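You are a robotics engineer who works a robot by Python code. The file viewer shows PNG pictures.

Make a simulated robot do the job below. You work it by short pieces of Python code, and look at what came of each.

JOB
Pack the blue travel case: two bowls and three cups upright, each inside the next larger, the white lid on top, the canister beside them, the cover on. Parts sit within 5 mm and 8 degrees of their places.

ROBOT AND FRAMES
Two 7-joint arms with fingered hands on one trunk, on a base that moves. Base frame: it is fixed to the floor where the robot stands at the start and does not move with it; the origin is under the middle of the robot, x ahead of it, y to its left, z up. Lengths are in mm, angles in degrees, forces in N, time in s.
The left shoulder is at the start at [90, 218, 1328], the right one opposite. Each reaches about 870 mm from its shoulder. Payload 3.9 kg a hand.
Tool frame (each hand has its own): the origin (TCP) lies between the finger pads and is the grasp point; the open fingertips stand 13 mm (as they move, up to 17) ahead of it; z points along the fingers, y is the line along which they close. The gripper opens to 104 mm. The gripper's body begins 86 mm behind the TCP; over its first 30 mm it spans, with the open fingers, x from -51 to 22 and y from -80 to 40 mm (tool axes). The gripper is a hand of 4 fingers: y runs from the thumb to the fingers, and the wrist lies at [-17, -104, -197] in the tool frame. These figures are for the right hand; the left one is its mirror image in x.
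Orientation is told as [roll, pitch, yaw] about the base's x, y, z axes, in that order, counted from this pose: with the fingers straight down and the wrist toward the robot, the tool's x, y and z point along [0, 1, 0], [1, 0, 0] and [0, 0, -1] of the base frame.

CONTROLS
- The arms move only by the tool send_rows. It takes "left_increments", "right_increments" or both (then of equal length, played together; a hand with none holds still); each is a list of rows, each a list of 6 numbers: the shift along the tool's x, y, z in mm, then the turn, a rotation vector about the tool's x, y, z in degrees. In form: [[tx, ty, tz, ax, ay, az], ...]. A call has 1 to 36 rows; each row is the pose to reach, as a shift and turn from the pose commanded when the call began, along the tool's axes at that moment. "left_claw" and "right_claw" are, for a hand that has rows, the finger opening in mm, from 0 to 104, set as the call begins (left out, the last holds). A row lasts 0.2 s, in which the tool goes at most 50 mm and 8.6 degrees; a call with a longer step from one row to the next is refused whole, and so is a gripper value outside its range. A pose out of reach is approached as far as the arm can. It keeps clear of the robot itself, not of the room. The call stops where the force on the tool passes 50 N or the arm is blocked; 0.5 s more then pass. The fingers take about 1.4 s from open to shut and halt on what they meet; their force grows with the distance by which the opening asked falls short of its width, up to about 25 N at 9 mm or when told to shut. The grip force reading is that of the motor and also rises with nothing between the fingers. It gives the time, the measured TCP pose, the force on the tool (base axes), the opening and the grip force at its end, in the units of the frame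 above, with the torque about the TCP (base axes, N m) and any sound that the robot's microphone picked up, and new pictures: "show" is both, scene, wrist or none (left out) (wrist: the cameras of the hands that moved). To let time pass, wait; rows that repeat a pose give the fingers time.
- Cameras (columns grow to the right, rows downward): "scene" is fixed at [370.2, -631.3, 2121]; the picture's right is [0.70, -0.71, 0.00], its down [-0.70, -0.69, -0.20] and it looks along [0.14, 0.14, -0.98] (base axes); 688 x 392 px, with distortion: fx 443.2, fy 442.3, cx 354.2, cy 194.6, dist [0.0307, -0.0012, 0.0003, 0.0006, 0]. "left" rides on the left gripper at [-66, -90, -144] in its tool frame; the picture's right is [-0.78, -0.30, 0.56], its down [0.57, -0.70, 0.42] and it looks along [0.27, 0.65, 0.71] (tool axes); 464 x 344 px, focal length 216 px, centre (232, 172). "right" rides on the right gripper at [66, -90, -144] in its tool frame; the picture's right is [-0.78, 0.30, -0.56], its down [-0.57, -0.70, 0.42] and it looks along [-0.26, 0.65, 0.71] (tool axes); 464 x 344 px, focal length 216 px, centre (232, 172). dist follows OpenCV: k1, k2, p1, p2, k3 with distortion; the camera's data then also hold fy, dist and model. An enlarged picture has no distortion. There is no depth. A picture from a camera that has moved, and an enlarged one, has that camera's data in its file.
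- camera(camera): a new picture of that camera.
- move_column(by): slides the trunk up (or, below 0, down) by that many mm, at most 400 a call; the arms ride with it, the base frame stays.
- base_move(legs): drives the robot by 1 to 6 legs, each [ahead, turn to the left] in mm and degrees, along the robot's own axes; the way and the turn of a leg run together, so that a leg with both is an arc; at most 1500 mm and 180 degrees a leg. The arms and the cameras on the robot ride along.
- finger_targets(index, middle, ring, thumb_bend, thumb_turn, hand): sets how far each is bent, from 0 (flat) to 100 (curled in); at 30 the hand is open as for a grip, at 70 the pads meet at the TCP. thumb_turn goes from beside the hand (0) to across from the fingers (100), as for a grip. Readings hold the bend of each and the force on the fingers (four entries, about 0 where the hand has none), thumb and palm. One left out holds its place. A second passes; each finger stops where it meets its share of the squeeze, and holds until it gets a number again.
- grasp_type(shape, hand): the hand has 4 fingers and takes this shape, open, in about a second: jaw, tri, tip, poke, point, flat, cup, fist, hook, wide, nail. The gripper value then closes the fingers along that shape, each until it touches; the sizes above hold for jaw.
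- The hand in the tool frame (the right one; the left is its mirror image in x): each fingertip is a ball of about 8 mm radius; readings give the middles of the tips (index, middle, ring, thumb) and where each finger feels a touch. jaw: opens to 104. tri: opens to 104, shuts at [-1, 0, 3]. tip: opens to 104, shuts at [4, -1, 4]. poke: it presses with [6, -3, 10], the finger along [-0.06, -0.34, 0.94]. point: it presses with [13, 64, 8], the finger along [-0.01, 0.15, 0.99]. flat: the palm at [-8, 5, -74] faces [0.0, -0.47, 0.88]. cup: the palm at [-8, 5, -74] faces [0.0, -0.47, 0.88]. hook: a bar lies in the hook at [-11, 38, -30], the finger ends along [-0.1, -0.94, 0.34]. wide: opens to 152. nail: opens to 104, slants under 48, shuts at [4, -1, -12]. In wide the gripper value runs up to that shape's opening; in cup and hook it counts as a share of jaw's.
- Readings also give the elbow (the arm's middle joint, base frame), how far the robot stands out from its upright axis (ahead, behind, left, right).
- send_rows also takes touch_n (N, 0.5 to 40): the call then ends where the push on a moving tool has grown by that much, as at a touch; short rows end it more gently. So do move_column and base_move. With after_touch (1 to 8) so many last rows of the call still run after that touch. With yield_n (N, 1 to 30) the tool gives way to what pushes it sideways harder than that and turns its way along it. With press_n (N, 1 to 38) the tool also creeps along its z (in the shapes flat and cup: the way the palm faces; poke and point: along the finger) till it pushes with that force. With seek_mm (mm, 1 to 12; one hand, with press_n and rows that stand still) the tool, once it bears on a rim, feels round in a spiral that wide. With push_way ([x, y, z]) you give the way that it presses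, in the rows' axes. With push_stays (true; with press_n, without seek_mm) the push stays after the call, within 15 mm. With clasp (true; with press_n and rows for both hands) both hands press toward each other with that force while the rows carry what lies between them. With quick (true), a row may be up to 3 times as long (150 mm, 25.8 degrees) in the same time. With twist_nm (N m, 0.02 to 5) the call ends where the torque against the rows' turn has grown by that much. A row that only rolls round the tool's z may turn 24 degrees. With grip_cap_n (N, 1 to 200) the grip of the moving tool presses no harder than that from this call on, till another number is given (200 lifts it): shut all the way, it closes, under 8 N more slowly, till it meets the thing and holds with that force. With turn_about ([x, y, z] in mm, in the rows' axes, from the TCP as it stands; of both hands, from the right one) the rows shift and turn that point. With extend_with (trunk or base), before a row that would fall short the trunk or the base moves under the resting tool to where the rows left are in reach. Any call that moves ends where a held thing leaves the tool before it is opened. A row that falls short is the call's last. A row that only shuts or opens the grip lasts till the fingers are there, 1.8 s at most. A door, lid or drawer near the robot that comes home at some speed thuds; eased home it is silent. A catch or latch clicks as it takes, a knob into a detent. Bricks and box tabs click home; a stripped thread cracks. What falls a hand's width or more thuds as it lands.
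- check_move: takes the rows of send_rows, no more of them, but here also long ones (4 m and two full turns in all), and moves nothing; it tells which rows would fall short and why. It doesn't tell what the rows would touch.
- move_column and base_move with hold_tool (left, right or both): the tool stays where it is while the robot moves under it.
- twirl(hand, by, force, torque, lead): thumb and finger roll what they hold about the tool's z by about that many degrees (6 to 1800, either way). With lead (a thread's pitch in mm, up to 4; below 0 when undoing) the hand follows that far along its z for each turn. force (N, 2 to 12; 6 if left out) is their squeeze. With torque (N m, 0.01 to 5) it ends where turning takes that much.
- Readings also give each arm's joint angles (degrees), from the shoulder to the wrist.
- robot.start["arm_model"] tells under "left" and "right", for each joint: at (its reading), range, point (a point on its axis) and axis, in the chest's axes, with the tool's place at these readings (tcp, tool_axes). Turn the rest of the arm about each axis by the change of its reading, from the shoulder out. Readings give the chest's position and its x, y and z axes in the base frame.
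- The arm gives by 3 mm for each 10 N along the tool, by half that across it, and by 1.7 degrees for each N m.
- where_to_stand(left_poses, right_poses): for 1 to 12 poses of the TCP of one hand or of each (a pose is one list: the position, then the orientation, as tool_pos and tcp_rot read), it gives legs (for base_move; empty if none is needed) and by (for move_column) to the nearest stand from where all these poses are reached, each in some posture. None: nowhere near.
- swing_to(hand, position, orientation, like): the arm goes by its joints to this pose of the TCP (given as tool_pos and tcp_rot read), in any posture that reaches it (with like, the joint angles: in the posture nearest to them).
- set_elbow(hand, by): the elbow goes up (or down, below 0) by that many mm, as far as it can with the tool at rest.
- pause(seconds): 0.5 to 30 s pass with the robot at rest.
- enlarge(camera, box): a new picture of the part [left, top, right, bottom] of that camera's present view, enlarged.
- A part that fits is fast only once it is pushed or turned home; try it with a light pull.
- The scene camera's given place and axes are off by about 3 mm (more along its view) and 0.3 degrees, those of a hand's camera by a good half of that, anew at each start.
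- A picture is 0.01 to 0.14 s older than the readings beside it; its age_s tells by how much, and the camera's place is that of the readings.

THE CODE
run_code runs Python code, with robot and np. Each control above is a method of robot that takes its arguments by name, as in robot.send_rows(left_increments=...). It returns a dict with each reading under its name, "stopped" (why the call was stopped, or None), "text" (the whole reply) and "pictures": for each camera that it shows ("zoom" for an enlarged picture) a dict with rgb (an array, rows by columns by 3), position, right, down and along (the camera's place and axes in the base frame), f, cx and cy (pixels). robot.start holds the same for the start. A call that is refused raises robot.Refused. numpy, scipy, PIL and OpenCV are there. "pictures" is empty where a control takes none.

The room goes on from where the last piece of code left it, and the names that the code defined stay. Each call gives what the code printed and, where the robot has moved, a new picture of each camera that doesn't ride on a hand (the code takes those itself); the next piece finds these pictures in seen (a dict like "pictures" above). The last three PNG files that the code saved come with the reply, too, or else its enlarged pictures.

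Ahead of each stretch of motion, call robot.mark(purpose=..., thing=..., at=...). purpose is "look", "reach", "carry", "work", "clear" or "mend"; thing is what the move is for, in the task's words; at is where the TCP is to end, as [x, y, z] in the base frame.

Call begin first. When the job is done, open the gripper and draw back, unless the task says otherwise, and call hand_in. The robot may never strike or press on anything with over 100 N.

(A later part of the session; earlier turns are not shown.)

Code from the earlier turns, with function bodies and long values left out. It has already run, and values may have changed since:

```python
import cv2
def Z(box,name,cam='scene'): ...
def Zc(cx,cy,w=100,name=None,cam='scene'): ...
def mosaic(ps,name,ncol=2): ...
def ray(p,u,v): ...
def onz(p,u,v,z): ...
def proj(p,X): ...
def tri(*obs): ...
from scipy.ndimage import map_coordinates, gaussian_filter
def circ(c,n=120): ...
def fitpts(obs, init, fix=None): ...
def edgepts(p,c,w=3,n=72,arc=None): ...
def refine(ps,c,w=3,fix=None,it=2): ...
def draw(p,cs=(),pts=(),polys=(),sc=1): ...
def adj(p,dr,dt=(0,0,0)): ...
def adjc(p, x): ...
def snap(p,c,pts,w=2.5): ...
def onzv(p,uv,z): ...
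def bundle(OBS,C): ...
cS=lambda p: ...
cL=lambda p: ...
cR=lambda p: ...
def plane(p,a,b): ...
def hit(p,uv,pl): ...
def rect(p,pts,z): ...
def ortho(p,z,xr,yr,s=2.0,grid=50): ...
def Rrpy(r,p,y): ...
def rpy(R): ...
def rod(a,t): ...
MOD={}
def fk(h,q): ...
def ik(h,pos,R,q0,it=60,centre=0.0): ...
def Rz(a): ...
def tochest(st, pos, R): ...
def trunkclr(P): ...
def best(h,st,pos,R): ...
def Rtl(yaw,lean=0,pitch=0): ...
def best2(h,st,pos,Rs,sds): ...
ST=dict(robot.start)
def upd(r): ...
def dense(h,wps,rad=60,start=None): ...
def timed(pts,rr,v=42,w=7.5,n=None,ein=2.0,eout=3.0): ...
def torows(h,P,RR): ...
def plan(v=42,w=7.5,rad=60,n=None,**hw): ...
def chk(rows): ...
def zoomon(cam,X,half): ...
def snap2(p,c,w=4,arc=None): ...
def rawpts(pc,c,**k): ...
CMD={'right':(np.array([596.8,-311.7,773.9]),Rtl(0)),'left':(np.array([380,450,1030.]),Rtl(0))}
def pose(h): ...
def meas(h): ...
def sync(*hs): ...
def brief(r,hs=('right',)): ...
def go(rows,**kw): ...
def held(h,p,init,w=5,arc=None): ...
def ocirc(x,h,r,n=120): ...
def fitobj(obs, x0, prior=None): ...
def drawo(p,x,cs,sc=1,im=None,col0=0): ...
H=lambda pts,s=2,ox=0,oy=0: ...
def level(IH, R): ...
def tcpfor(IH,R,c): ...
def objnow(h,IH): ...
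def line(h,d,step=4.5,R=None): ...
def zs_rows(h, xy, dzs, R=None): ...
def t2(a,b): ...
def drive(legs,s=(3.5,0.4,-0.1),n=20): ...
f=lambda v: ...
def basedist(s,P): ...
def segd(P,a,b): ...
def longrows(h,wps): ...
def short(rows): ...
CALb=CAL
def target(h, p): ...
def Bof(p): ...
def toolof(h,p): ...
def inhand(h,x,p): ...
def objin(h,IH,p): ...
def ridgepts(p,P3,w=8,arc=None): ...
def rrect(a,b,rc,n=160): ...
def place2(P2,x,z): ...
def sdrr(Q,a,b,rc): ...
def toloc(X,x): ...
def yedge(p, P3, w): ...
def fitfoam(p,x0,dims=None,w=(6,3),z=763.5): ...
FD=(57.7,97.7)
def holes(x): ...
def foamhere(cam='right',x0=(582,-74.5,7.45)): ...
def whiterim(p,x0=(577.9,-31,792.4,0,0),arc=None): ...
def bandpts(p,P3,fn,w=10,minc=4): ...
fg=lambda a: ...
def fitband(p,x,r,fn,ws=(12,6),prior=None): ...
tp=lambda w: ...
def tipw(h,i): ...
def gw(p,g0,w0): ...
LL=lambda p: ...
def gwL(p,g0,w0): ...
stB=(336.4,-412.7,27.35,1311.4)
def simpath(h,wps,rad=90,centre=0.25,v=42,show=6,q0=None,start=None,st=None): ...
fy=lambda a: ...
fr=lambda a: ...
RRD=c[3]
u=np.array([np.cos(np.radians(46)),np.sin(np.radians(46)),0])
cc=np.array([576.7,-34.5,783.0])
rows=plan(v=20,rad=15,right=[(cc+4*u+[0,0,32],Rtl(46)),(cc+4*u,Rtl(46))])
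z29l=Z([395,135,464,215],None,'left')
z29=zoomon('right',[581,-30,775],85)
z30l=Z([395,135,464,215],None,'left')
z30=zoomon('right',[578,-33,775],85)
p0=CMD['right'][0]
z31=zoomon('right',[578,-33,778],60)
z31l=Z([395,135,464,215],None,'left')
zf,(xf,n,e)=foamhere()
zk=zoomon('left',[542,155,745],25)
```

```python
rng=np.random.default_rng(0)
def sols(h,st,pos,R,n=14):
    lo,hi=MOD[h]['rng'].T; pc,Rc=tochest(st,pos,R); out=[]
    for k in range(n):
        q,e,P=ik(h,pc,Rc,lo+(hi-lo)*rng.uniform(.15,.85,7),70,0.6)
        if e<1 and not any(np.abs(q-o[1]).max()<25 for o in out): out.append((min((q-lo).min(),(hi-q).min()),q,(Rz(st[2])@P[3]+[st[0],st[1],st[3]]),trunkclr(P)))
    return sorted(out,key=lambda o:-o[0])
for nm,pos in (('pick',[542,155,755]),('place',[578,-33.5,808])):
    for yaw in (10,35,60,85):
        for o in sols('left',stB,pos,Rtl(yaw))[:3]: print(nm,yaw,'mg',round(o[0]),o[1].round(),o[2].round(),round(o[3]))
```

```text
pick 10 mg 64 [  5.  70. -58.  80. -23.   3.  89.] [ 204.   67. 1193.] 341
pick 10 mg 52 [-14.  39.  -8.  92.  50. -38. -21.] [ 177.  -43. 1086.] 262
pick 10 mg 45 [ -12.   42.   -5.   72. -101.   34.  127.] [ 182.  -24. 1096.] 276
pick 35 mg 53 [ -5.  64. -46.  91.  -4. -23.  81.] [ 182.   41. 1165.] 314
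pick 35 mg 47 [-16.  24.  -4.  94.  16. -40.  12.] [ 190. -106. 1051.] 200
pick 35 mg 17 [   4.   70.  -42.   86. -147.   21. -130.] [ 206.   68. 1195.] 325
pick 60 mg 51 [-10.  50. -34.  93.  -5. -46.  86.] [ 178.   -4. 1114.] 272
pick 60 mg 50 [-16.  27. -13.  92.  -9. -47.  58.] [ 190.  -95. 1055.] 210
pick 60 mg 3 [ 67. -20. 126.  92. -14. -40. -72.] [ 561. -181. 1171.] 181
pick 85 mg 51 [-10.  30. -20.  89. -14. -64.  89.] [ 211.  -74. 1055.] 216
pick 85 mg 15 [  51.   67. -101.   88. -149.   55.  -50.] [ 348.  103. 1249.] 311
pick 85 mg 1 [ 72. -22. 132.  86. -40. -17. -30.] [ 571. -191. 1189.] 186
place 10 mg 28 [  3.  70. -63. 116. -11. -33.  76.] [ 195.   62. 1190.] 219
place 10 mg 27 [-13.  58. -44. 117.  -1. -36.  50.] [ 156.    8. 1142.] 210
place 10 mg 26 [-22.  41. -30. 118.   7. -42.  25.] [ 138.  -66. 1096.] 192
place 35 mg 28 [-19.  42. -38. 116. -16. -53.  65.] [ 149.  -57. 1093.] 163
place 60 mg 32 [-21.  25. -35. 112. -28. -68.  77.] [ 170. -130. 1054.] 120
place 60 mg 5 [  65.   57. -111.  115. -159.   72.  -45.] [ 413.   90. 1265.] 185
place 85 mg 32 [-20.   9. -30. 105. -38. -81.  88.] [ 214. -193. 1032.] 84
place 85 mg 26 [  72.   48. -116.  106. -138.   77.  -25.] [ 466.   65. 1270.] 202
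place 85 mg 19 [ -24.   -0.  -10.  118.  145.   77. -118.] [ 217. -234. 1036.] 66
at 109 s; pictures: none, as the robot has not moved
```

```python
Rc_=Rtl(-25,-20)
WR=[([680,-150,885],Rtl(48)),([790,-350,890],Rtl(32)),([825,-620,895],Rtl(5)),([835,-900,930],Rtl(-18,-10)),([894,-1148,983],Rc_)]
simpath('right',WR,rad=150,show=6)
def both(WL,WRr):
    a=longrows('left',WL); b=longrows('right',WRr); n=max(len(WL),len(WRr))
    for d in (a,b):
        for k in d: d[k]=d[k]+[d[k][-1]]*(n-len(d[k]))
    return {**a,**b}
for y1,y2 in ((40,40),(50,50),(55,70),(70,80),(80,85)):
    WL=[([480,160,980],Rtl(27+(y1-27)*.3)),([500,158,930],Rtl(27+(y1-27)*.6)),([520,155,880],Rtl(y1)),([542,155,830],Rtl(y1)),([542,155,800],Rtl(y1)),([542,155,755],Rtl(y1)),([542,155,830],Rtl(y1)),([560,60,840],Rtl((y1+y2)/2)),([578,-33,840],Rtl(y2)),([578,-33,805],Rtl(y2))]
    print(y1,y2); simpath('left',[(w[0],w[1],5) for w in WL],show=50); short(both(WL,WR))
```

```text
[593. -53. 855.] [ 46.   6. -93.  88.   6. -72.  87.] 0.0 [ 680. -456. 1110.]
    [ 731. -243.  887.] [ 30.  46. -79. 120.   1. -70.  80.] 0.0 [ 716. -664. 1132.]
    [ 807. -478.  892.] [  0.  84. -58. 133.  -6. -52.  98.] 0.0 [ 647. -824. 1259.]
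    [ 829. -726.  908.] [-11. 119. -65. 122. -28. -32. 154.] 0.1 [ 637. -807. 1429.]
    [ 853. -970.  946.] [  46.  123. -123.   92.  -41.   -9.  166.] 0.2 [ 592. -828. 1428.]
    [  894. -1148.   983.] [  61.  104. -147.   65.   92.    3.   47.] 0.3 [ 661. -814. 1373.]
rows 31 min margin 0 max step 44 max err 127.8
40 40
    [ 469.  161. 1019.] [ -13.  141.  -35.  119. -118.   -8. -114.] 0.0 [ 252.   17. 1519.]
    [578. -33. 805.] [  18.   68.  -62.  119. -164.   60.  -90.] 63.8 [ 252.   81. 1195.]
rows 17 min margin 0 max step 14 max err 63.8
left hand would fall short: row 9, 10 (row 9: joint 5 at its end (1 is at the shoulder); short by 51.0 mm and 0.0 degrees; the last pose is in reach with the trunk moved by 100.0 mm; with extend_with the robot looks for a place from which the rows are in reach)
50 50
    [ 469.  161. 1019.] [ -13.  141.  -35.  119. -118.   -8. -114.] 0.0 [ 250.   17. 1519.]
    [578. -33. 805.] [  41.   66.  -86.  118. -164.   68.  -68.] 39.1 [ 323.   97. 1225.]
rows 17 min margin 0 max step 16 max err 44.1
left hand would fall short: row 9 (row 9: joint 5 at its end (1 is at the shoulder); short by 67.0 mm and 0.0 degrees; the last pose is in reach with the trunk moved by -150.0 mm; with extend_with the robot looks for a place from which the rows are in reach)
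55 70
    [ 469.  161. 1019.] [ -13.  141.  -35.  119. -117.   -7. -114.] 0.0 [ 250.   17. 1518.]
    [578. -33. 805.] [  47.   60.  -91.  113. -160.   80.  -51.] 0.0 [ 363.   90. 1217.]
rows 17 min margin 0 max step 16 max err 0.2
every row is in reach
70 80
    [ 468.  161. 1022.] [ -12.  142.  -36.  119. -118.   -8. -114.] 0.0 [ 251.   15. 1521.]
    [578. -33. 805.] [  58.   54. -101.  109. -150.   82.  -38.] 0.2 [ 410.   83. 1235.]
rows 19 min margin 3 max step 18 max err 0.2
every row is in reach
80 85
    [ 467.  161. 1023.] [ -12.  142.  -36.  119. -118.   -8. -113.] 0.0 [ 252.   13. 1522.]
    [578. -33. 805.] [  61.   52. -105.  107. -145.   82.  -33.] 0.1 [ 428.   78. 1242.]
rows 20 min margin 5 max step 19 max err 0.2
every row is in reach
at 109 s; pictures: scene
```

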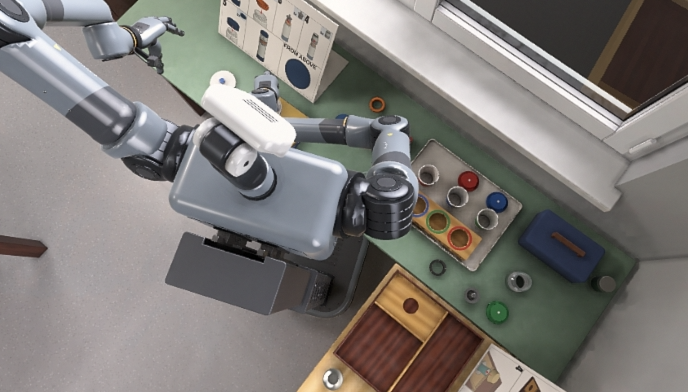

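```python
for cen in (0.03,):
  for nm,W in dict(a=WR,
    b=[([700,-150,880],Rtl(45)),([815,-350,885],Rtl(20)),([840,-620,885],Rtl(-10)),([840,-900,915],Rtl(-25,-10)),([894,-1148,983],Rc_)],
    c=[([680,-150,885],Rtl(52)),([790,-350,885],Rtl(45)),([825,-620,885],Rtl(30)),([835,-900,915],Rtl(5,-10)),([894,-1148,983],Rc_)],
    d=[([680,-150,885],Rtl(48,-5)),([790,-350,885],Rtl(32,-15)),([825,-620,885],Rtl(5,-20)),([835,-900,915],Rtl(-18,-20)),([894,-1148,983],Rc_)]).items():
    print(nm); simpath('right',W,rad=150,show=5,centre=cen); short(plan(v=48,w=8,rad=150,right=W))
for o in sols('right',stB,[894,-1148,983],Rc_,20)[:5]: print('mg',round(o[0]),o[1].round(),o[2].round(),round(o[3]))
```

```text
a
    [593. -53. 855.] [ 48.   6. -94.  88.   7. -72.  88.] 0.0 [ 684. -454. 1115.]
    [ 710. -207.  885.] [ 42.  42. -89. 117.   4. -69.  87.] 0.0 [ 746. -618. 1151.]
    [ 791. -397.  891.] [ 28.  77. -83. 131.  -4. -57.  98.] 0.0 [ 707. -772. 1240.]
    [ 820. -602.  897.] [ 10. 107. -78. 130. -19. -40. 131.] 0.0 [ 645. -824. 1372.]
    [ 833. -808.  919.] [  7. 122. -86. 116. -32. -26. 160.] 0.0 [ 620. -810. 1442.]
    [  861. -1010.   954.] [  66.  123. -138.   82.  -51.   -1.  172.] 0.1 [ 584. -835. 1412.]
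    [  894. -1148.   983.] [  76.  117. -147.   70.   50.    1.   77.] 88.6 [ 612. -831. 1397.]
rows 31 min margin 0 max step 43 max err 130.2
every row is in reach
b
    [594. -52. 855.] [ 48.   6. -94.  88.   7. -71.  88.] 0.0 [ 684. -453. 1114.]
    [ 725. -199.  880.] [ 42.  40. -87. 114.   5. -71.  89.] 0.0 [ 743. -608. 1145.]
    [ 812. -388.  885.] [ 27.  70. -79. 127.   1. -67. 102.] 0.0 [ 711. -755. 1213.]
    [ 836. -596.  888.] [  9. 100. -73. 130.  -5. -53. 129.] 0.0 [ 654. -825. 1337.]
    [ 841. -805.  905.] [  2. 119. -79. 118. -14. -32. 151.] 0.0 [ 629. -814. 1426.]
    [  864. -1009.   945.] [  38.  118. -117.   84.  -39.   -5.  172.] 1.8 [ 611. -826. 1417.]
    [  894. -1148.   983.] [  76.  117. -147.   70.   50.    1.   76.] 89.9 [ 612. -831. 1397.]
rows 31 min margin 0 max step 40 max err 127.8
every row is in reach
c
    [593. -53. 855.] [ 48.   6. -94.  88.   7. -71.  88.] 0.0 [ 684. -454. 1115.]
    [ 710. -208.  884.] [ 44.  44. -90. 118.   5. -64.  82.] 0.0 [ 751. -624. 1161.]
    [ 791. -398.  885.] [ 30.  80. -85. 129.  -5. -42.  88.] 0.0 [ 707. -779. 1259.]
    [ 820. -603.  888.] [  5. 108. -71. 118. -52. -18. 145.] 0.0 [ 643. -824. 1377.]
    [ 833. -810.  906.] [ 14. 120. -88. 103. -87. -18. 172.] 94.4 [ 622. -816. 1429.]
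    [  862. -1011.   946.] [ -54.  126.  -33.   76. -102.  -15.  172.] 302.6 [ 672. -780. 1427.]
    [  894. -1148.   983.] [-45.  91. -12.  43. -45.  20. 154.] 0.0 [ 583. -858. 1321.]
rows 31 min margin 0 max step 50 max err 512.0
every row is in reach
d
    [593. -53. 855.] [ 48.   6. -94.  88.   7. -72.  88.] 0.0 [ 683. -453. 1115.]
    [ 710. -208.  884.] [ 45.  37. -91. 115.   5. -78.  85.] 0.0 [ 747. -593. 1148.]
    [ 791. -398.  885.] [ 35.  66. -89. 129.  -2. -78.  90.] 0.0 [ 730. -731. 1210.]
    [ 820. -603.  888.] [ 22.  95. -87. 133.  -4. -68. 107.] 0.0 [ 671. -815. 1317.]
    [ 833. -810.  906.] [ 13. 116. -89. 122.  -7. -43. 128.] 0.0 [ 627. -820. 1415.]
    [  862. -1011.   946.] [  18.  118. -100.   89.  -25.  -11.  156.] 0.0 [ 619. -821. 1422.]
    [  894. -1148.   983.] [  76.  117. -147.   70.   50.    1.   77.] 88.7 [ 612. -831. 1397.]
rows 31 min margin 0 max step 43 max err 236.8
every row is in reach
mg 57 [ -9.  49.  57.  59.  22. -57. -15.] [ 589. -798. 1142.] 318
mg 40 [ -7. 107. -76.  65.  61.   3.  75.] [ 633. -832. 1367.] 368
mg 40 [-14. 107. -64.  67.  85.  -2.  49.] [ 633. -831. 1368.] 368
mg 37 [-29. 105. -54.  60.  32.   6. 103.] [ 621. -839. 1360.] 369
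mg 15 [ -28.   63.   48.   43. -124.   45.  157.] [ 551. -850. 1216.] 347
at 109 s; pictures: scene
```

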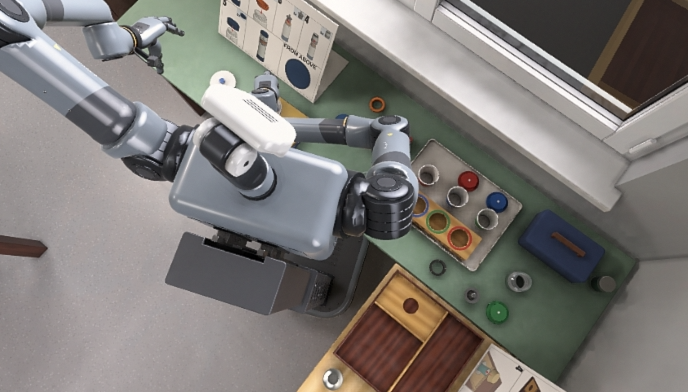

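```python
def jpath(h,q0,q1,st,n=8):
    for t in np.linspace(0,1,n+1):
        q=np.array(q0)*(1-t)+np.array(q1)*t; p,R,P,A=fk(h,q); M=Rz(st[2]); o=np.array([st[0],st[1],st[3]])
        print('  ',(M@p+o).round(),rpy(M@R).round(),'fing',(M@(p+R@[0,70,0])+o).round(),'elbow',(M@P[3]+o).round(),'trunk',round(trunkclr(P)))
qf=[-9,49,57,59,22,-57,-15]
for mid in (([780,-380,890],Rtl(30)),([760,-480,890],Rtl(10))):
    qm=simpath('right',[([680,-150,885],Rtl(48)),mid],rad=150,show=0,centre=0.03); print(qm.round()); jpath('right',qm,qf,stB)
```

```text
rows 12 min margin 13 max step 8 max err 0.0
[ 29.  74. -84. 131.  -4. -59.  96.]
   [ 780. -380.  889.] [-0.  0. 30.] fing [ 841. -345.  889.] elbow [ 712. -763. 1228.] trunk 189
   [ 896. -382.  925.] [-8. -8. 29.] fing [ 957. -348.  935.] elbow [ 707. -761. 1212.] trunk 250
   [1004. -422.  976.] [-15. -14.  26.] fing [1065. -392.  993.] elbow [ 699. -761. 1199.] trunk 295
   [1090. -504. 1026.] [-21. -17.  20.] fing [1152. -481. 1047.] elbow [ 689. -763. 1186.] trunk 322
   [1141. -624. 1065.] [-25. -18.  12.] fing [1206. -611. 1086.] elbow [ 676. -767. 1175.] trunk 331
   [1148. -769. 1081.] [-26. -16.   2.] fing [1215. -766. 1100.] elbow [ 659. -773. 1165.] trunk 329
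   [1105. -918. 1072.] [-25. -12.  -7.] fing [1173. -927. 1086.] elbow [ 639. -781. 1156.] trunk 326
   [ 1017. -1051.  1037.] [-23.  -6. -17.] fing [ 1084. -1071.  1045.] elbow [ 615. -790. 1148.] trunk 323
   [  895. -1149.   985.] [-20.  -1. -25.] fing [  959. -1178.   985.] elbow [ 588. -798. 1141.] trunk 317
rows 14 min margin 6 max step 8 max err 0.0
[ 16.  86. -82. 138. -13. -65. 116.]
   [ 760. -480.  889.] [-0. -0. 10.] fing [ 829. -468.  889.] elbow [ 673. -809. 1267.] trunk 152
   [ 875. -478.  915.] [-8. -9. 14.] fing [ 941. -461.  926.] elbow [ 674. -803. 1247.] trunk 228
   [ 983. -504.  965.] [-17. -16.  15.] fing [1048. -487.  984.] elbow [ 673. -798. 1229.] trunk 290
   [1070. -568. 1024.] [-24. -20.  12.] fing [1134. -555. 1047.] elbow [ 668. -795. 1212.] trunk 328
   [1123. -671. 1075.] [-28. -20.   6.] fing [1188. -664. 1099.] elbow [ 659. -793. 1196.] trunk 345
   [1132. -801. 1102.] [-29. -18.  -2.] fing [1199. -804. 1124.] elbow [ 647. -794. 1182.] trunk 341
   [1094. -939. 1096.] [-28. -13. -11.] fing [1161. -952. 1112.] elbow [ 631. -795. 1168.] trunk 335
   [ 1011. -1062.  1055.] [-25.  -7. -19.] fing [ 1077. -1084.  1064.] elbow [ 611. -796. 1154.] trunk 327
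   [  895. -1149.   985.] [-20.  -1. -25.] fing [  959. -1178.   985.] elbow [ 588. -798. 1141.] trunk 317
at 109 s; pictures: none, as the robot has not moved
```

```python
robot.mark(purpose='reach',thing='white lid (by its knob)',at=[542,155,756])
r=upd(robot.grasp_type(shape='tri',hand='left'))
WR=[([690,-160,885],Rtl(46)),([800,-370,888],Rtl(26)),([820,-560,888],Rtl(2))]
WL=[([505,158,920],Rtl(52),80),([540,155,840],Rtl(70),30),([542,155,795],Rtl(70))]
rows=plan(v=46,w=8,rad=150,right=WR,left=WL); c_=short(rows)
if c_['text'].startswith('every'):
    r=go(rows,left_claw=40,right_claw=66,show='wrist'); L4=r['pictures']['left']
    z32=zoomon('left',[542,155,742],62); z32k=zoomon('left',[542,155,755],29)
    ld=np.array([542,155,738.5,43.1]); kn=np.array([542,155,751.8,9.3])
    mosaic([draw(cL(L4),[ld,kn],sc=1.5),draw(cL(z32),[ld,kn],sc=1.5),draw(cL(z32k),[ld,kn],sc=1.5),Zc(222,78,100)],'a.png')
```

```text
every row is in reach
t 113.5 stopped: None
right pos [820.8, -561.0, 887.5] cmd [ 820. -560.  888.] rot [-0.1, -0.1, 2.1] F [-0.1, 1.3, 0.6] T [-0.02, -0.01, 0.04] w 66.2 grip 0.1
   q [16.4, 97.4, -80.8, 131.5, -9.6, -52.0, 124.6] elbow [661.1, -822.8, 1325.9] ff [0.1, 0.0, 0.0, 0.0, 0.1, 0.0] tips [[11.3, 40.4, 4.1], [-11.2, 40.8, 4.5], [-29.8, -6.2, -54.7], [-0.1, -42.2, 3.5]]
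left pos [542.9, 152.7, 795.6] cmd [542. 155. 795.] rot [-0.1, 0.0, 69.9] F [-0.7, 0.5, -0.9] T [0.01, 0.0, 0.01] w 40.4 grip 0.0
   q [16.2, 74.2, -53.8, 98.4, -158.9, 53.6, -81.0] elbow [237.4, 88.0, 1223.1] ff [0.0, 0.1, 0.0, 0.1, 0.0, 0.1] tips [[-8.7, 27.9, 2.8], [10.5, 27.4, 3.8], [29.9, -7.2, -53.6], [-0.7, -29.1, 2.1]]
   left joints allow a turn about the tool's z of [50.0, -340.0]
   right joints allow a turn about the tool's z of [90.0, -40.0]
at 114 s; pictures: scene, a.png
```

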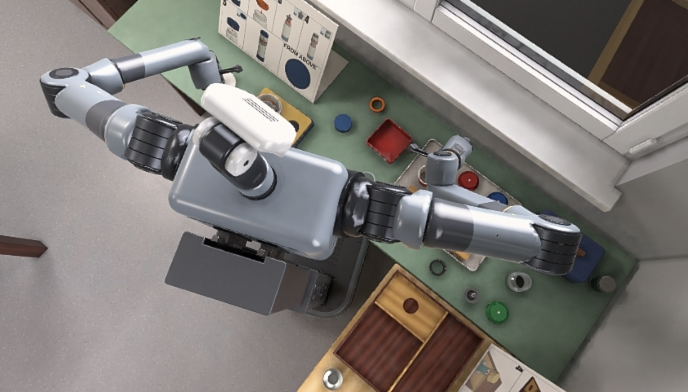

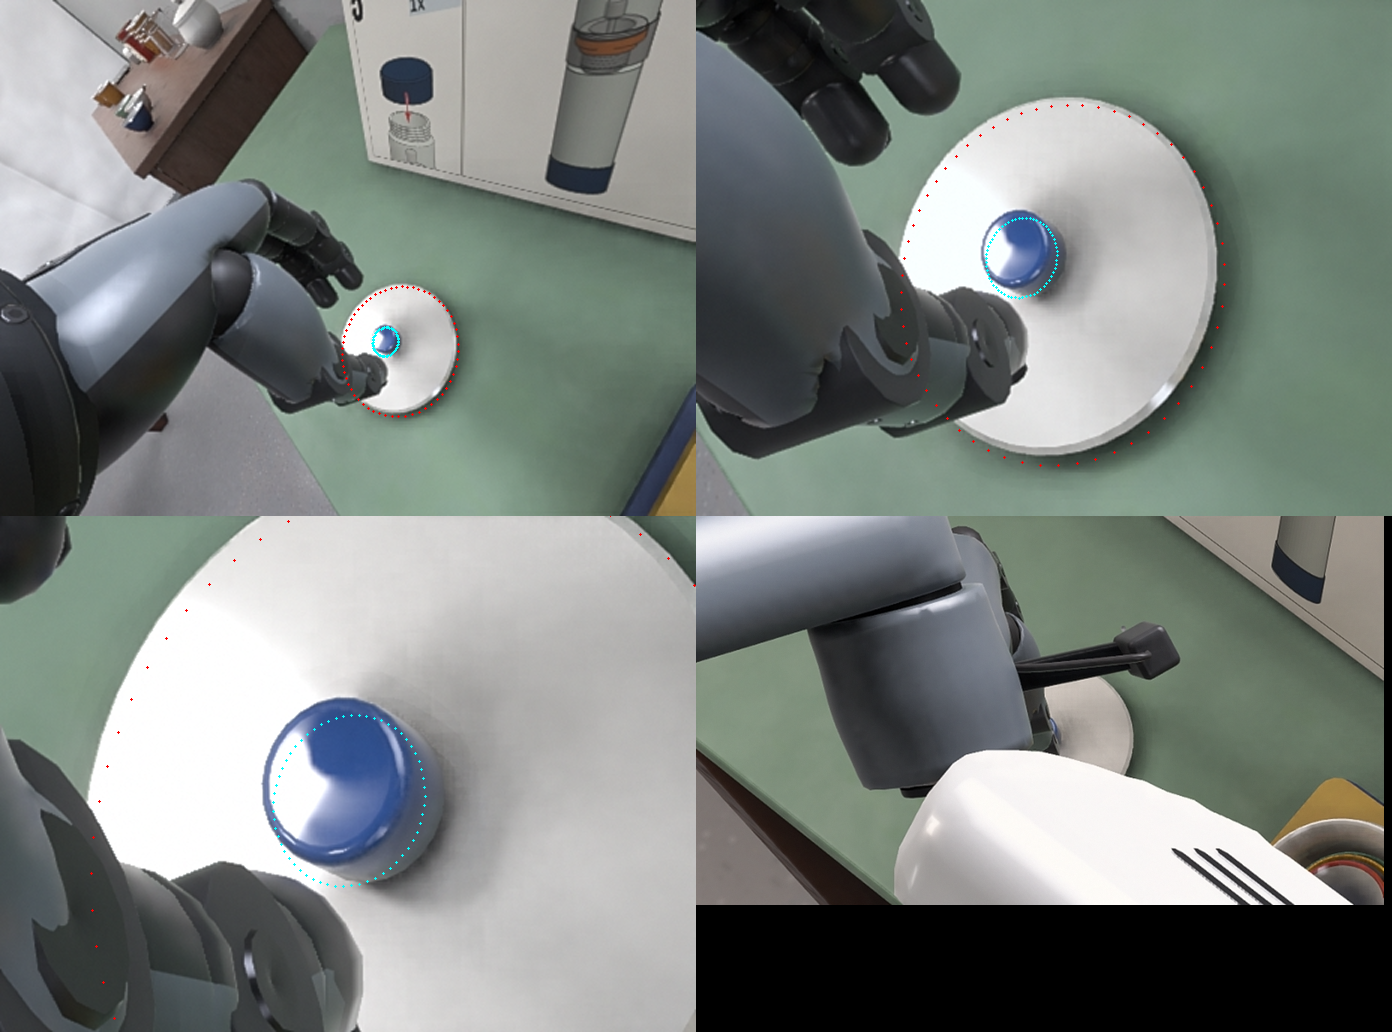

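```python
def balls(h,p,praw,sc,im,tips=None):
    t,R=toolof(h,praw)
    for b in (tips or ST[h+'_fingertips']):
        X=t+R@np.array(b); q=proj(p,X)[0]; d=np.linalg.norm(X-p['position']); n=(X-p['position'])/d
        a=np.cross(n,[0,0,1.]); a/=np.linalg.norm(a); bb=np.cross(n,a)
        for th_ in np.linspace(0,2*np.pi,24,endpoint=False):
            v=proj(p,X+8*(np.cos(th_)*a+np.sin(th_)*bb))[0]*sc
            cv2.circle(im,(int(v[0]),int(v[1])),1,(255,255,0),-1)
    return im
zt=zoomon('left',meas('left')[0]+[0,5,-5],45)
lp=H([(903,255),(925,185),(975,125),(1030,100),(1075,96),(1130,108),(1180,148),(1212,215),(1214,290),(1190,365),(1140,425),(1080,452),(1020,453),(965,430)],1.5,696)
kp=H([(263,785),(280,730),(315,703),(345,697),(385,712),(410,755),(405,810),(375,852),(330,867),(290,852)],1.5,0,516)
for nm,f in (('raw',lambda p:p),('cal',cL)):
    print(nm,'lid',fitpts([(f(z32),lp)],ld,{3:43.4}),fitpts([(f(z32),lp)],ld,{2:738}),'knob',fitpts([(f(z32k),kp)],kn,{2:751.8}))
    print('   axis',fitobj([(f(z32),0,43.4,lp)],[542,157,738,0,0]))
print('tool by cam',toolof('left',z32)[0])
mosaic([balls('left',zt,zt,1.5,draw(zt,sc=1.5)),balls('left',cL(zt),zt,1.5,draw(zt,sc=1.5))],'a.png')
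```

```text
raw lid (array([540.6, 158.1, 738.9,  43.4]), 0.46) (array([540.5, 158.6, 738. ,  43.6]), 0.47) knob (array([540.2, 158.2, 751.8,   9.4]), 0.11)
   axis (array([540.6, 157.7, 739.6,  -0.6,  -2.1]), 0.3)
cal lid (array([543. , 157.5, 739. ,  43.4]), 0.49) (array([542.8, 158. , 738. ,  43.6]), 0.49) knob (array([542.5, 157.7, 751.8,   9.4]), 0.1)
   axis (array([543. , 157.1, 739.8,  -0.9,  -2.2]), 0.3)
tool by cam [540.87 154.47 794.59]
at 114 s; pictures: a.png
```

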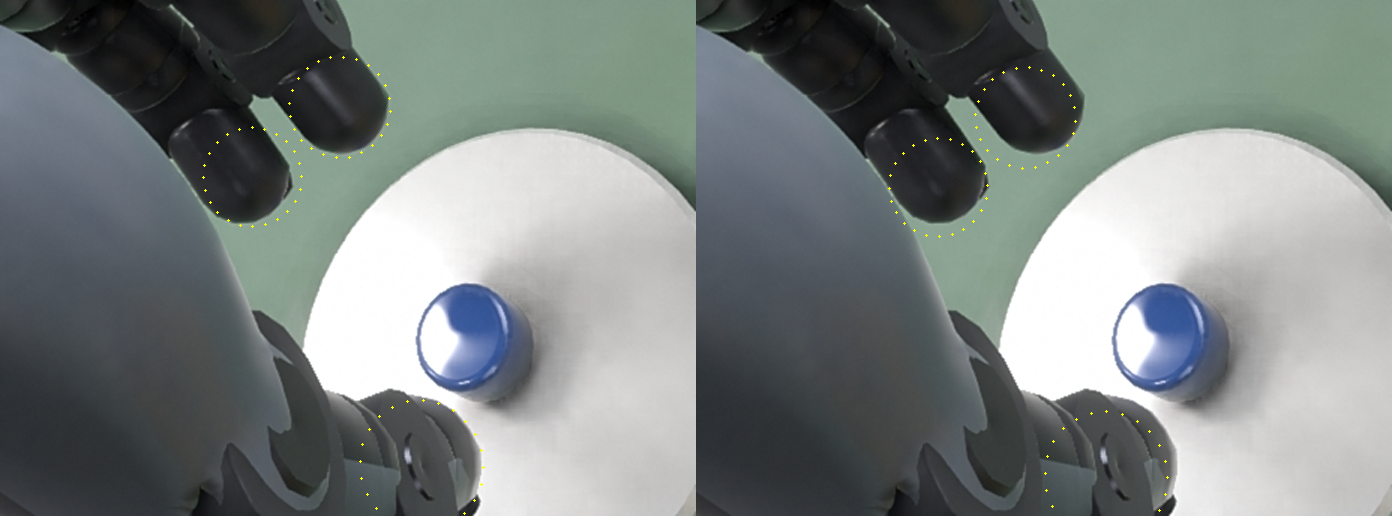

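```python
CALl=CALb['L']*0.25; cL2=lambda p: adjc(p,CALl)
k_,e=fitpts([(cL2(z32k),kp)],kn,{2:751.8}); print(k_, 'base',fitpts([(cL2(z32k),H([(441,795),(433,843),(405,872),(370,883)],1.5,0,516))],[k_[0],k_[1],741,9.4],{0:k_[0],1:k_[1],3:9.4}))
p0=CMD['left'][0]
r=go(zs_rows('left',(0.8,3.8),[5,10,15,20,25,30,33,36,38,40,42,44,46]),left_claw=32,touch_n=2,show='wrist')
z33=zoomon('left',meas('left')[0]+[0,0,-8],45)
print(toolof('left',z33)[0])
mosaic([balls('left',cL2(z33),z33,2,draw(cL2(z33),[k_,np.r_[k_[:2],741,9.4]],sc=2))],'a.png',1)
```

```text
[540.8 158.  751.8   9.4] base (array([540.8, 158. , 743.7,   9.4]), 0.32)
(synced)
t 116.6 stopped: stopped in row 13 (left hand): the force on the tool changed by as much as was asked; the commanded pose now lies on the row's line, as far along as the tool got
left pos [543.4, 157.6, 753.0] cmd [543.4 157.6 753. ] rot [-0.1, 0.1, 69.9] F [-0.7, 0.2, 0.5] T [-0.03, 0.0, 0.0] w 31.1 grip 0.0
   q [16.4, 67.8, -55.5, 90.0, -162.7, 50.2, -80.8] elbow [252.8, 77.8, 1194.9] ff [0.0, 0.1, 0.0, 0.1, 0.2, 0.0] tips [[-8.9, 23.5, 3.1], [10.0, 23.0, 4.4], [29.9, -7.2, -53.6], [0.2, -24.9, 2.9]]
   left_touch [None, None, None, [-4.0, -28.7, 13.5]]
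   left joints allow a turn about the tool's z of [150.0, -340.0]
   stopped in row 13 (left hand) the force on the tool changed by as much as was asked; the commanded pose now lies on the row's line, as far along as the tool got
[542.41 157.39 753.82]
at 117 s; pictures: scene, a.png
```

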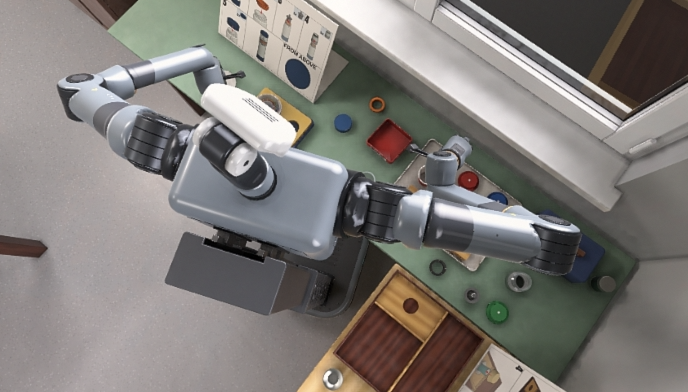

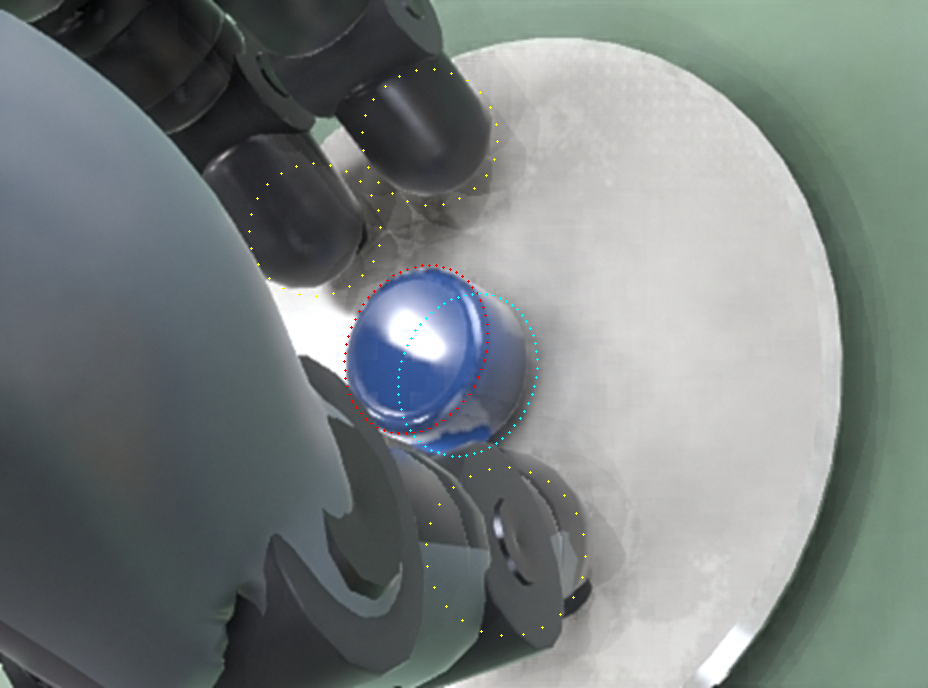

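```python
r=go({'left_increments':[[0]*6]*5},left_claw=0,grip_cap_n=8,show='wrist')
z34=zoomon('left',meas('left')[0]+[0,0,-8],62)
print(toolof('left',z34)[0])
mosaic([balls('left',cL2(z34),z34,2,draw(cL2(z34),[k_,np.r_[k_[:2],738.7,43.4]],sc=2))],'a.png',1)
```

```text
t 118.9 stopped: None
left pos [543.4, 157.7, 752.9] cmd [543.4 157.6 753. ] rot [0.0, 0.0, 69.9] F [0.5, 0.2, 0.8] T [-0.01, -0.01, -0.03] w 11.1 grip 8.1
   q [16.4, 67.8, -55.5, 90.0, -162.8, 50.2, -80.8] elbow [252.8, 77.8, 1194.9] ff [3.5, 5.1, 0.0, 0.1, 9.3, 0.0] tips [[-7.8, 11.2, 2.9], [11.7, 11.7, 3.8], [29.4, -6.4, -61.7], [0.0, -15.9, 3.1]]
   left_mean force [0.08, -0.27, 1.74]
   left_touch [[-4.5, 6.5, 4.3], [7.4, 7.1, 4.2], None, [-0.8, -10.9, 3.4]]
   left joints allow a turn about the tool's z of [150.0, -340.0]
[542.45 157.58 753.8 ]
at 119 s; pictures: scene, a.png
```

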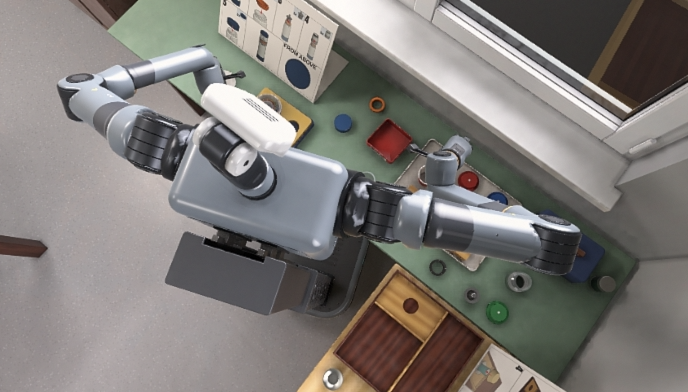

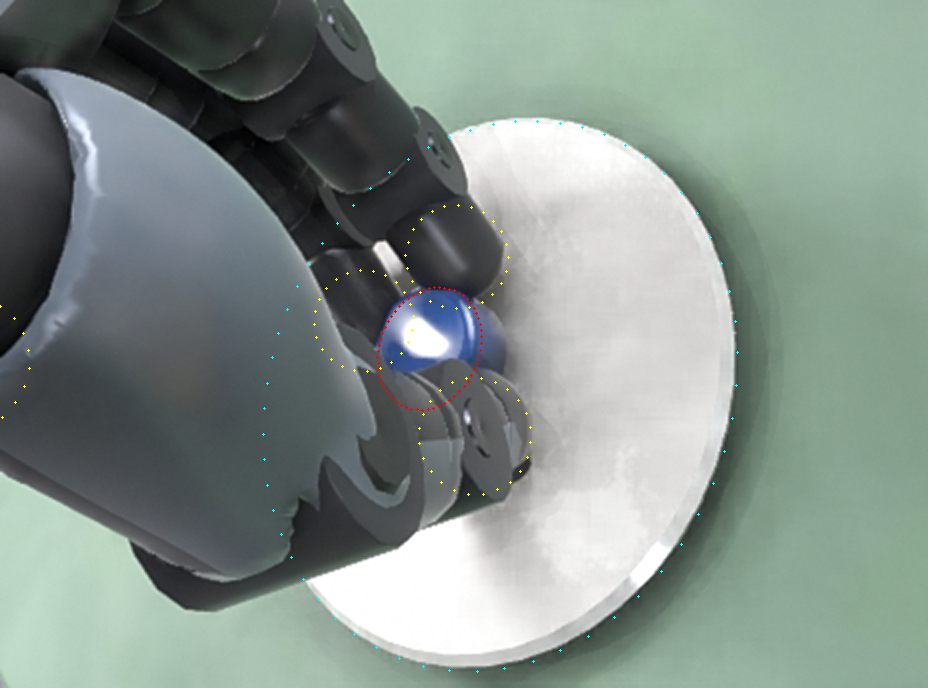

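```python
robot.mark(purpose='carry',thing='white lid onto the white bowl',at=[578,-33,810])
p0=CMD['left'][0]
r=go(plan(v=9,left=[(p0+[0,0,25],None)]),show='wrist')
z35=zoomon('left',meas('left')[0]+[0,0,-8],62)
lp34=H([(452,130),(530,117),(610,140),(680,195),(725,290),(733,380),(715,480),(670,565),(600,630),(520,662),(440,665),(370,640),(305,582)])
x34,e=fitobj([(cL2(z34),0,43.4,lp34)],[541,158,739,0,0]); print(x34,e); IH=inhand('left',x34,z34); print(IH)
xo=objin('left',IH,z35)
mosaic([drawo(cL2(z35),xo,[(0,43.4),(13,9.4)],2)],'a.png',1)
```

```text
t 120.4 stopped: None
left pos [543.6, 158.2, 777.6] cmd [543.4 157.6 778. ] rot [-0.1, 0.0, 69.9] F [0.0, 0.1, 0.1] T [-0.01, 0.01, -0.02] w 10.4 grip 7.7
   q [16.5, 71.7, -54.6, 94.7, -160.2, 51.9, -81.2] elbow [243.4, 83.9, 1216.7] ff [3.3, 5.0, 0.0, 0.0, 8.4, 0.1] tips [[-7.8, 11.2, 2.9], [11.7, 11.7, 3.8], [30.1, -5.0, -64.4], [0.0, -15.9, 3.1]]
   left_touch [[-4.1, 7.4, 3.8], [6.3, 8.0, 3.9], None, [0.1, -9.9, 5.0]]
   left joints allow a turn about the tool's z of [150.0, -340.0]
[540.3 159.2 737.9   3.5  -0.4] 0.18
(array([ 2.54,  0.83, 15.9 ]), array([-0.01, -0.06, -1.  ]))
at 120 s; pictures: scene, a.png
```

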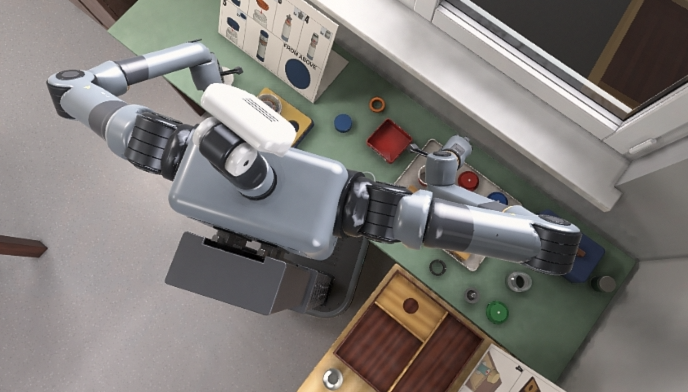

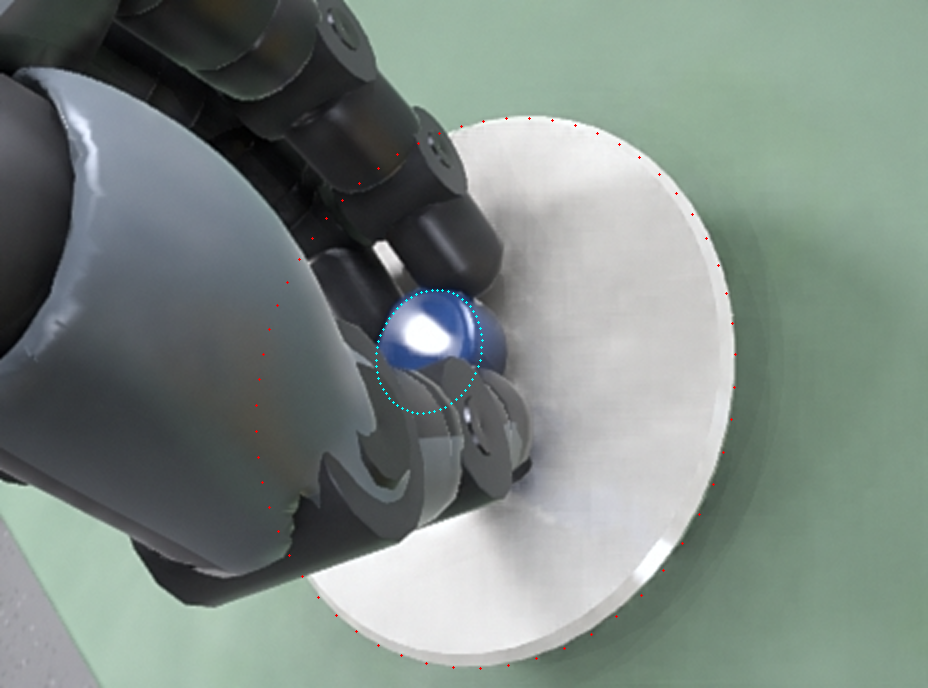

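```python
def silpts(p,P3,w=10):
    P=proj(p,P3); n=len(P); T=np.roll(P,-1,0)-np.roll(P,1,0); N=np.c_[T[:,1],-T[:,0]]; N/=np.linalg.norm(N,axis=1)[:,None]
    cen=proj(p,P3.mean(0))[0]; N*=np.sign(((P-cen)*N).sum(1))[:,None]
    im=gaussian_filter(p['rgb'].astype(float)[...,0],0.6); s=np.arange(-w,w+.01,.25); pts=[]; Hh,W=im.shape
    for k in range(n):
        q=P[k]+s[:,None]*N[k]
        if q.min()<2 or q[:,0].max()>W-3 or q[:,1].max()>Hh-3: continue
        v=map_coordinates(im,[q[:,1]-.5,q[:,0]-.5],order=1); g=np.gradient(v)
        o=p['rgb'][int(q[-1,1]),int(q[-1,0])].astype(int)
        if v[:6].mean()<150 or v[-4:].mean()>v[:6].mean()-30 or o[1]<o[0]+5: continue
        pts.append(tuple(q[g.argmin()]))
    return pts
for nm,p,x0 in (('before',z33,[541,158,738.5,0,0]),('closed',z34,x34),('lifted',z35,xo)):
    x=np.array(x0,float)
    for w in (8,4):
        pts=silpts(cL2(p),ocirc(x,0,43.4,90),w); x,e=fitobj([(cL2(p),0,43.4,pts)],x)
    print(nm,len(pts),x,e,inhand('left',x,p))
    if nm=='lifted': x35=x
```

```text
before 38 [540.6 156.4 740.9  -0.8   0.3] 0.06 (array([ 1.34, -1.51, 12.93]), array([ 0.  ,  0.01, -1.  ]))
closed 58 [541.  158.5 739.   -0.1  -0.3] 0.1 (array([ 1.65,  0.41, 14.8 ]), array([ 0.01, -0.  , -1.  ]))
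lifted 58 [541.4 159.8 762.7   0.2  -0.9] 0.06 (array([ 1.59,  0.54, 14.95]), array([ 0.02, -0.01, -1.  ]))
at 120 s; pictures: none, as the robot has not moved
```

```python
IH=(np.array([1.6,0.2,14.5]),np.array([0.012,-0.012,-1.])); IH=(IH[0],IH[1]/np.linalg.norm(IH[1]))
p0=CMD['left'][0]; Rg=level(IH,Rtl(82)); T=tcpfor(IH,Rg,[578,-33,816]); print(T,rpy(Rg))
W=[(p0+[3,-10,65],Rtl(73),45),(T+[-4,20,16],Rg,25),(T,Rg)]
rows=plan(v=32,rad=60,left=W); c_=short(rows); short(longrows('left',[(w[0],w[1]) for w in W]+[(T-[0,0,25],Rg)]))
if c_['text'].startswith('every'):
    r=go(rows,show='wrist')
    z36=zoomon('left',meas('left')[0]+[0,0,-30],80); p=cL2(z36)
    xo=objin('left',IH,z36); print(xo)
    cL_old=cL; cL=cL2
    zf,(xf,n,e)=foamhere('left'); print('foam',xf,n,e,holes(xf))
    mosaic([drawo(p,xo,[(0,43.4)],2,draw(p,[[0,0,0,1],[0,0,0,1],[0,0,0,1],[578,-32.7,792.4,42]],sc=2))],'a.png',1)
```

```text
[579.75 -33.27 830.48] [ 0.69  0.69 82.  ]
every row is in reach
every row is in reach
t 122.8 stopped: None
left pos [579.8, -32.6, 828.5] cmd [579.8 -33.3 830.5] rot [0.9, 0.8, 82.1] F [-0.6, 0.2, -0.7] T [-0.01, -0.01, 0.0] w 10.1 grip 8.0
   q [27.3, 57.6, -64.3, 114.6, -162.1, 92.8, -59.6] elbow [311.7, 70.8, 1169.4] ff [3.0, 5.4, 0.0, 0.1, 8.0, 0.0] tips [[-8.2, 12.0, 4.4], [11.7, 11.7, 3.8], [30.5, -3.8, -64.1], [0.0, -15.9, 3.1]]
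   left_touch [[-4.0, 6.7, 4.9], [7.3, 7.1, 3.6], None, [0.8, -10.5, 3.2]]
   left joints allow a turn about the tool's z of [30.0, -300.0]
[576.31 -31.98 815.49   0.07   0.22]
foam [580.56 -71.41   7.61  57.7   97.7 ] 70 0.04 [[ 575.26  -31.76  763.5 ]
 [ 588.19 -128.5   763.5 ]]
at 123 s; pictures: scene, a.png
```

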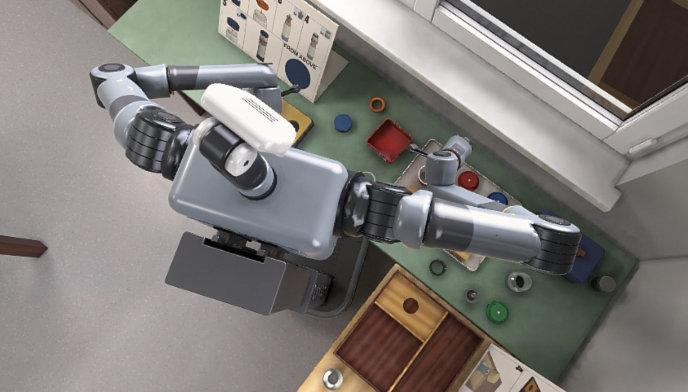

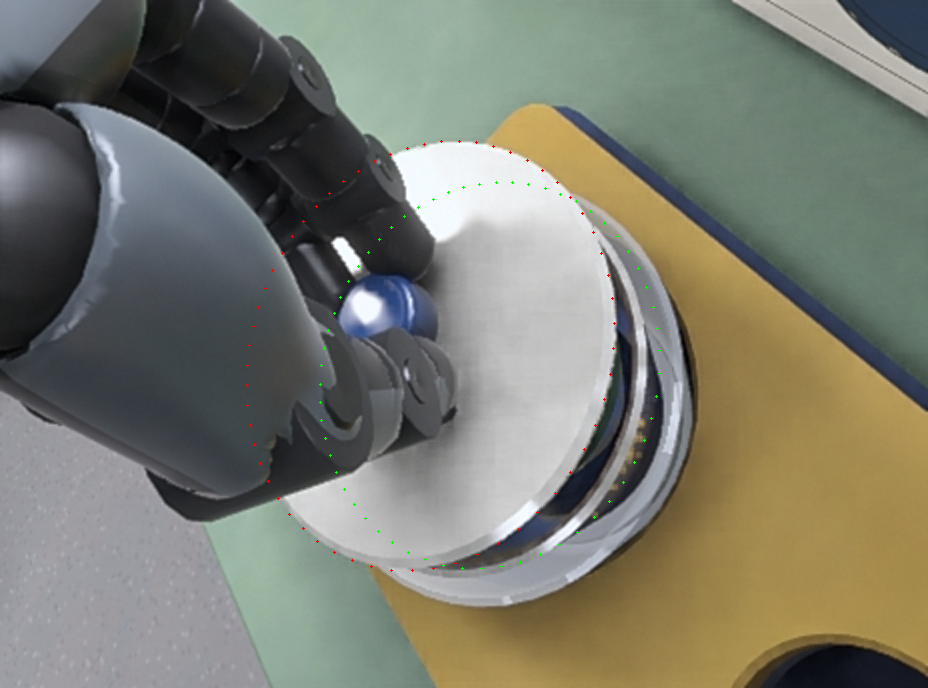

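```python
wp=H([(602,243),(630,297),(642,360),(635,425),(606,487),(555,543),(500,567)])
print(fitpts([(p,wp)],[576,-31,792.4,42],{2:792.4,3:42}),fitpts([(p,wp)],[576,-31,792.4,42],{3:42}))
pr=ridgepts(p,ocirc([575.7,-30.7,792.4,0,0],0,42,120),4,arc=(250,20)); print(len(pr),fitpts([(p,pr)],[576,-31,792.4,42],{2:792.4,3:42}))
pts=silpts(p,ocirc(xo,0,43.4,90),5); print(len(pts))
lp36=H([(395,153),(450,141),(510,149),(560,180),(597,232),(616,320),(605,410),(570,480),(515,537),(450,565),(400,568),(340,551),(285,497)])
print(fitobj([(p,0,43.4,lp36)],xo,[5,5,.5,2,2]))
```

```text
(array([574.5, -31.5, 792.4,  42. ]), 0.17) (array([574.3, -31.3, 791.5,  42. ]), 0.16)
34 (array([574.9, -31.2, 792.4,  42. ]), 0.12)
27
(array([577.1, -32.3, 815.1,  -0.2,  -0.9]), 0.17)
at 123 s; pictures: none, as the robot has not moved
```

```python
r=go(zs_rows('left',(-1.6,1.0),[3,6,9,11.5,13.5,15.5,17,18.5,20,21.5,23,24.5]),touch_n=2.5,show='wrist')
z37=zoomon('left',meas('left')[0]+[0,0,-25],75); p=cL2(z37)
xo=objin('left',IH,z37); print(xo)
zf,(xf,n,e)=foamhere('left'); print('foam',xf,n,e,holes(xf))
mosaic([drawo(p,xo,[(0,43.4)],2),],'a.png',1)
```

```text
(synced)
t 125.3 stopped: stopped in row 10 (left hand): the force on the tool changed by as much as was asked; the commanded pose now lies on the row's line, as far along as the tool got
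left pos [578.5, -31.5, 810.6] cmd [578.5 -31.5 810.6] rot [0.9, 0.8, 82.1] F [0.6, -0.1, 1.0] T [-0.03, -0.04, 0.03] w 10.0 grip 8.4
   q [33.9, 57.4, -73.2, 111.3, -159.5, 89.5, -54.3] elbow [329.8, 75.1, 1183.6] ff [3.6, 5.6, 0.0, 0.0, 8.1, 0.0] tips [[-7.8, 10.9, 4.9], [11.7, 11.7, 3.8], [30.5, -3.8, -64.1], [0.0, -15.9, 3.1]]
   left_touch [[-4.6, 6.9, 5.0], [7.8, 7.1, 4.0], None, [1.1, -9.7, 3.0]]
   left joints allow a turn about the tool's z of [30.0, -290.0]
   stopped in row 10 (left hand) the force on the tool changed by as much as was asked; the commanded pose now lies on the row's line, as far along as the tool got
[575.87 -30.92 797.59   0.04   0.27]
foam [580.72 -71.64   7.71  57.7   97.7 ] 69 0.11 [[ 575.35  -32.    763.5 ]
 [ 588.45 -128.72  763.5 ]]
at 125 s; pictures: scene, a.png
```

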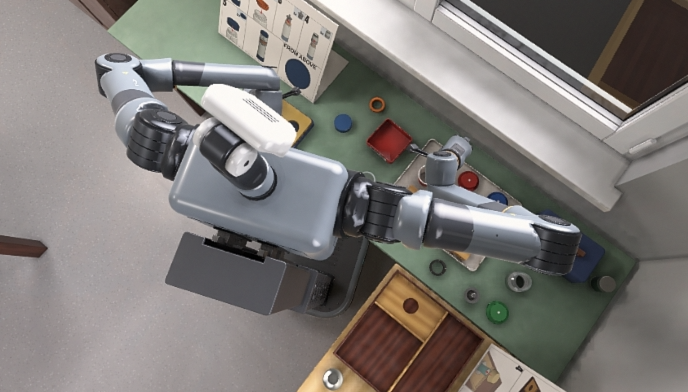

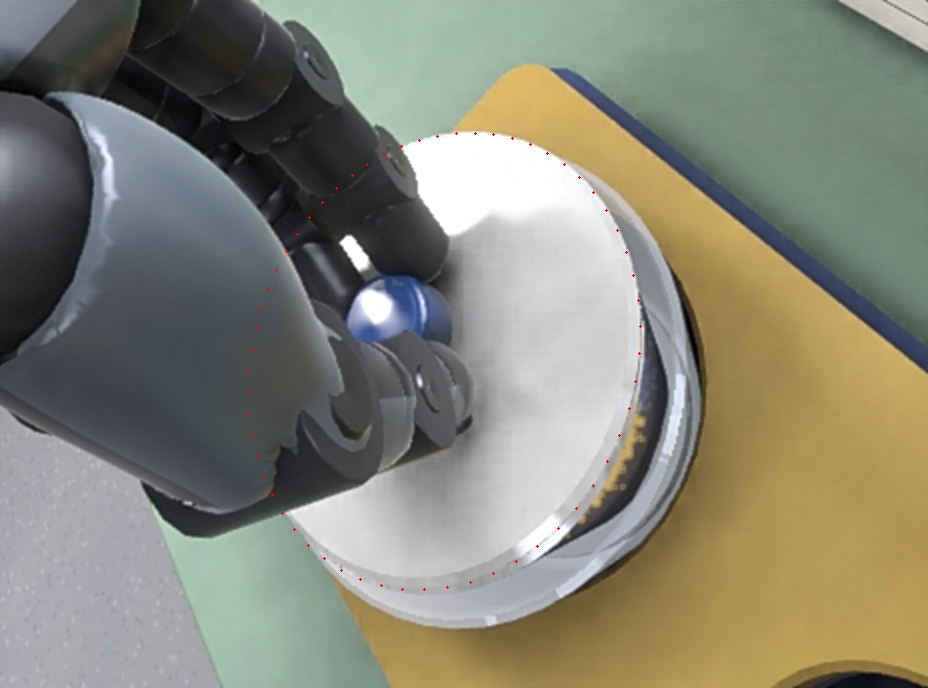

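```python
pp=robot.camera(camera='left')['pictures']['left']
q=proj(cL2(pp),[575.5+42*np.cos(np.radians(-60)),-31+42*np.sin(np.radians(-60)),793])[0]; print(q)
ze=Z([int(q[0]-38),int(q[1]-28),int(q[0]+38),int(q[1]+28)],None,'left')
zse=Zc(268,100,100)
mosaic([draw(cL2(ze),[[575.2,-31.2,792.4,42]],sc=2),zse],'a.png')
```

```text
[284.93 242.62]
at 125 s; pictures: a.png
```

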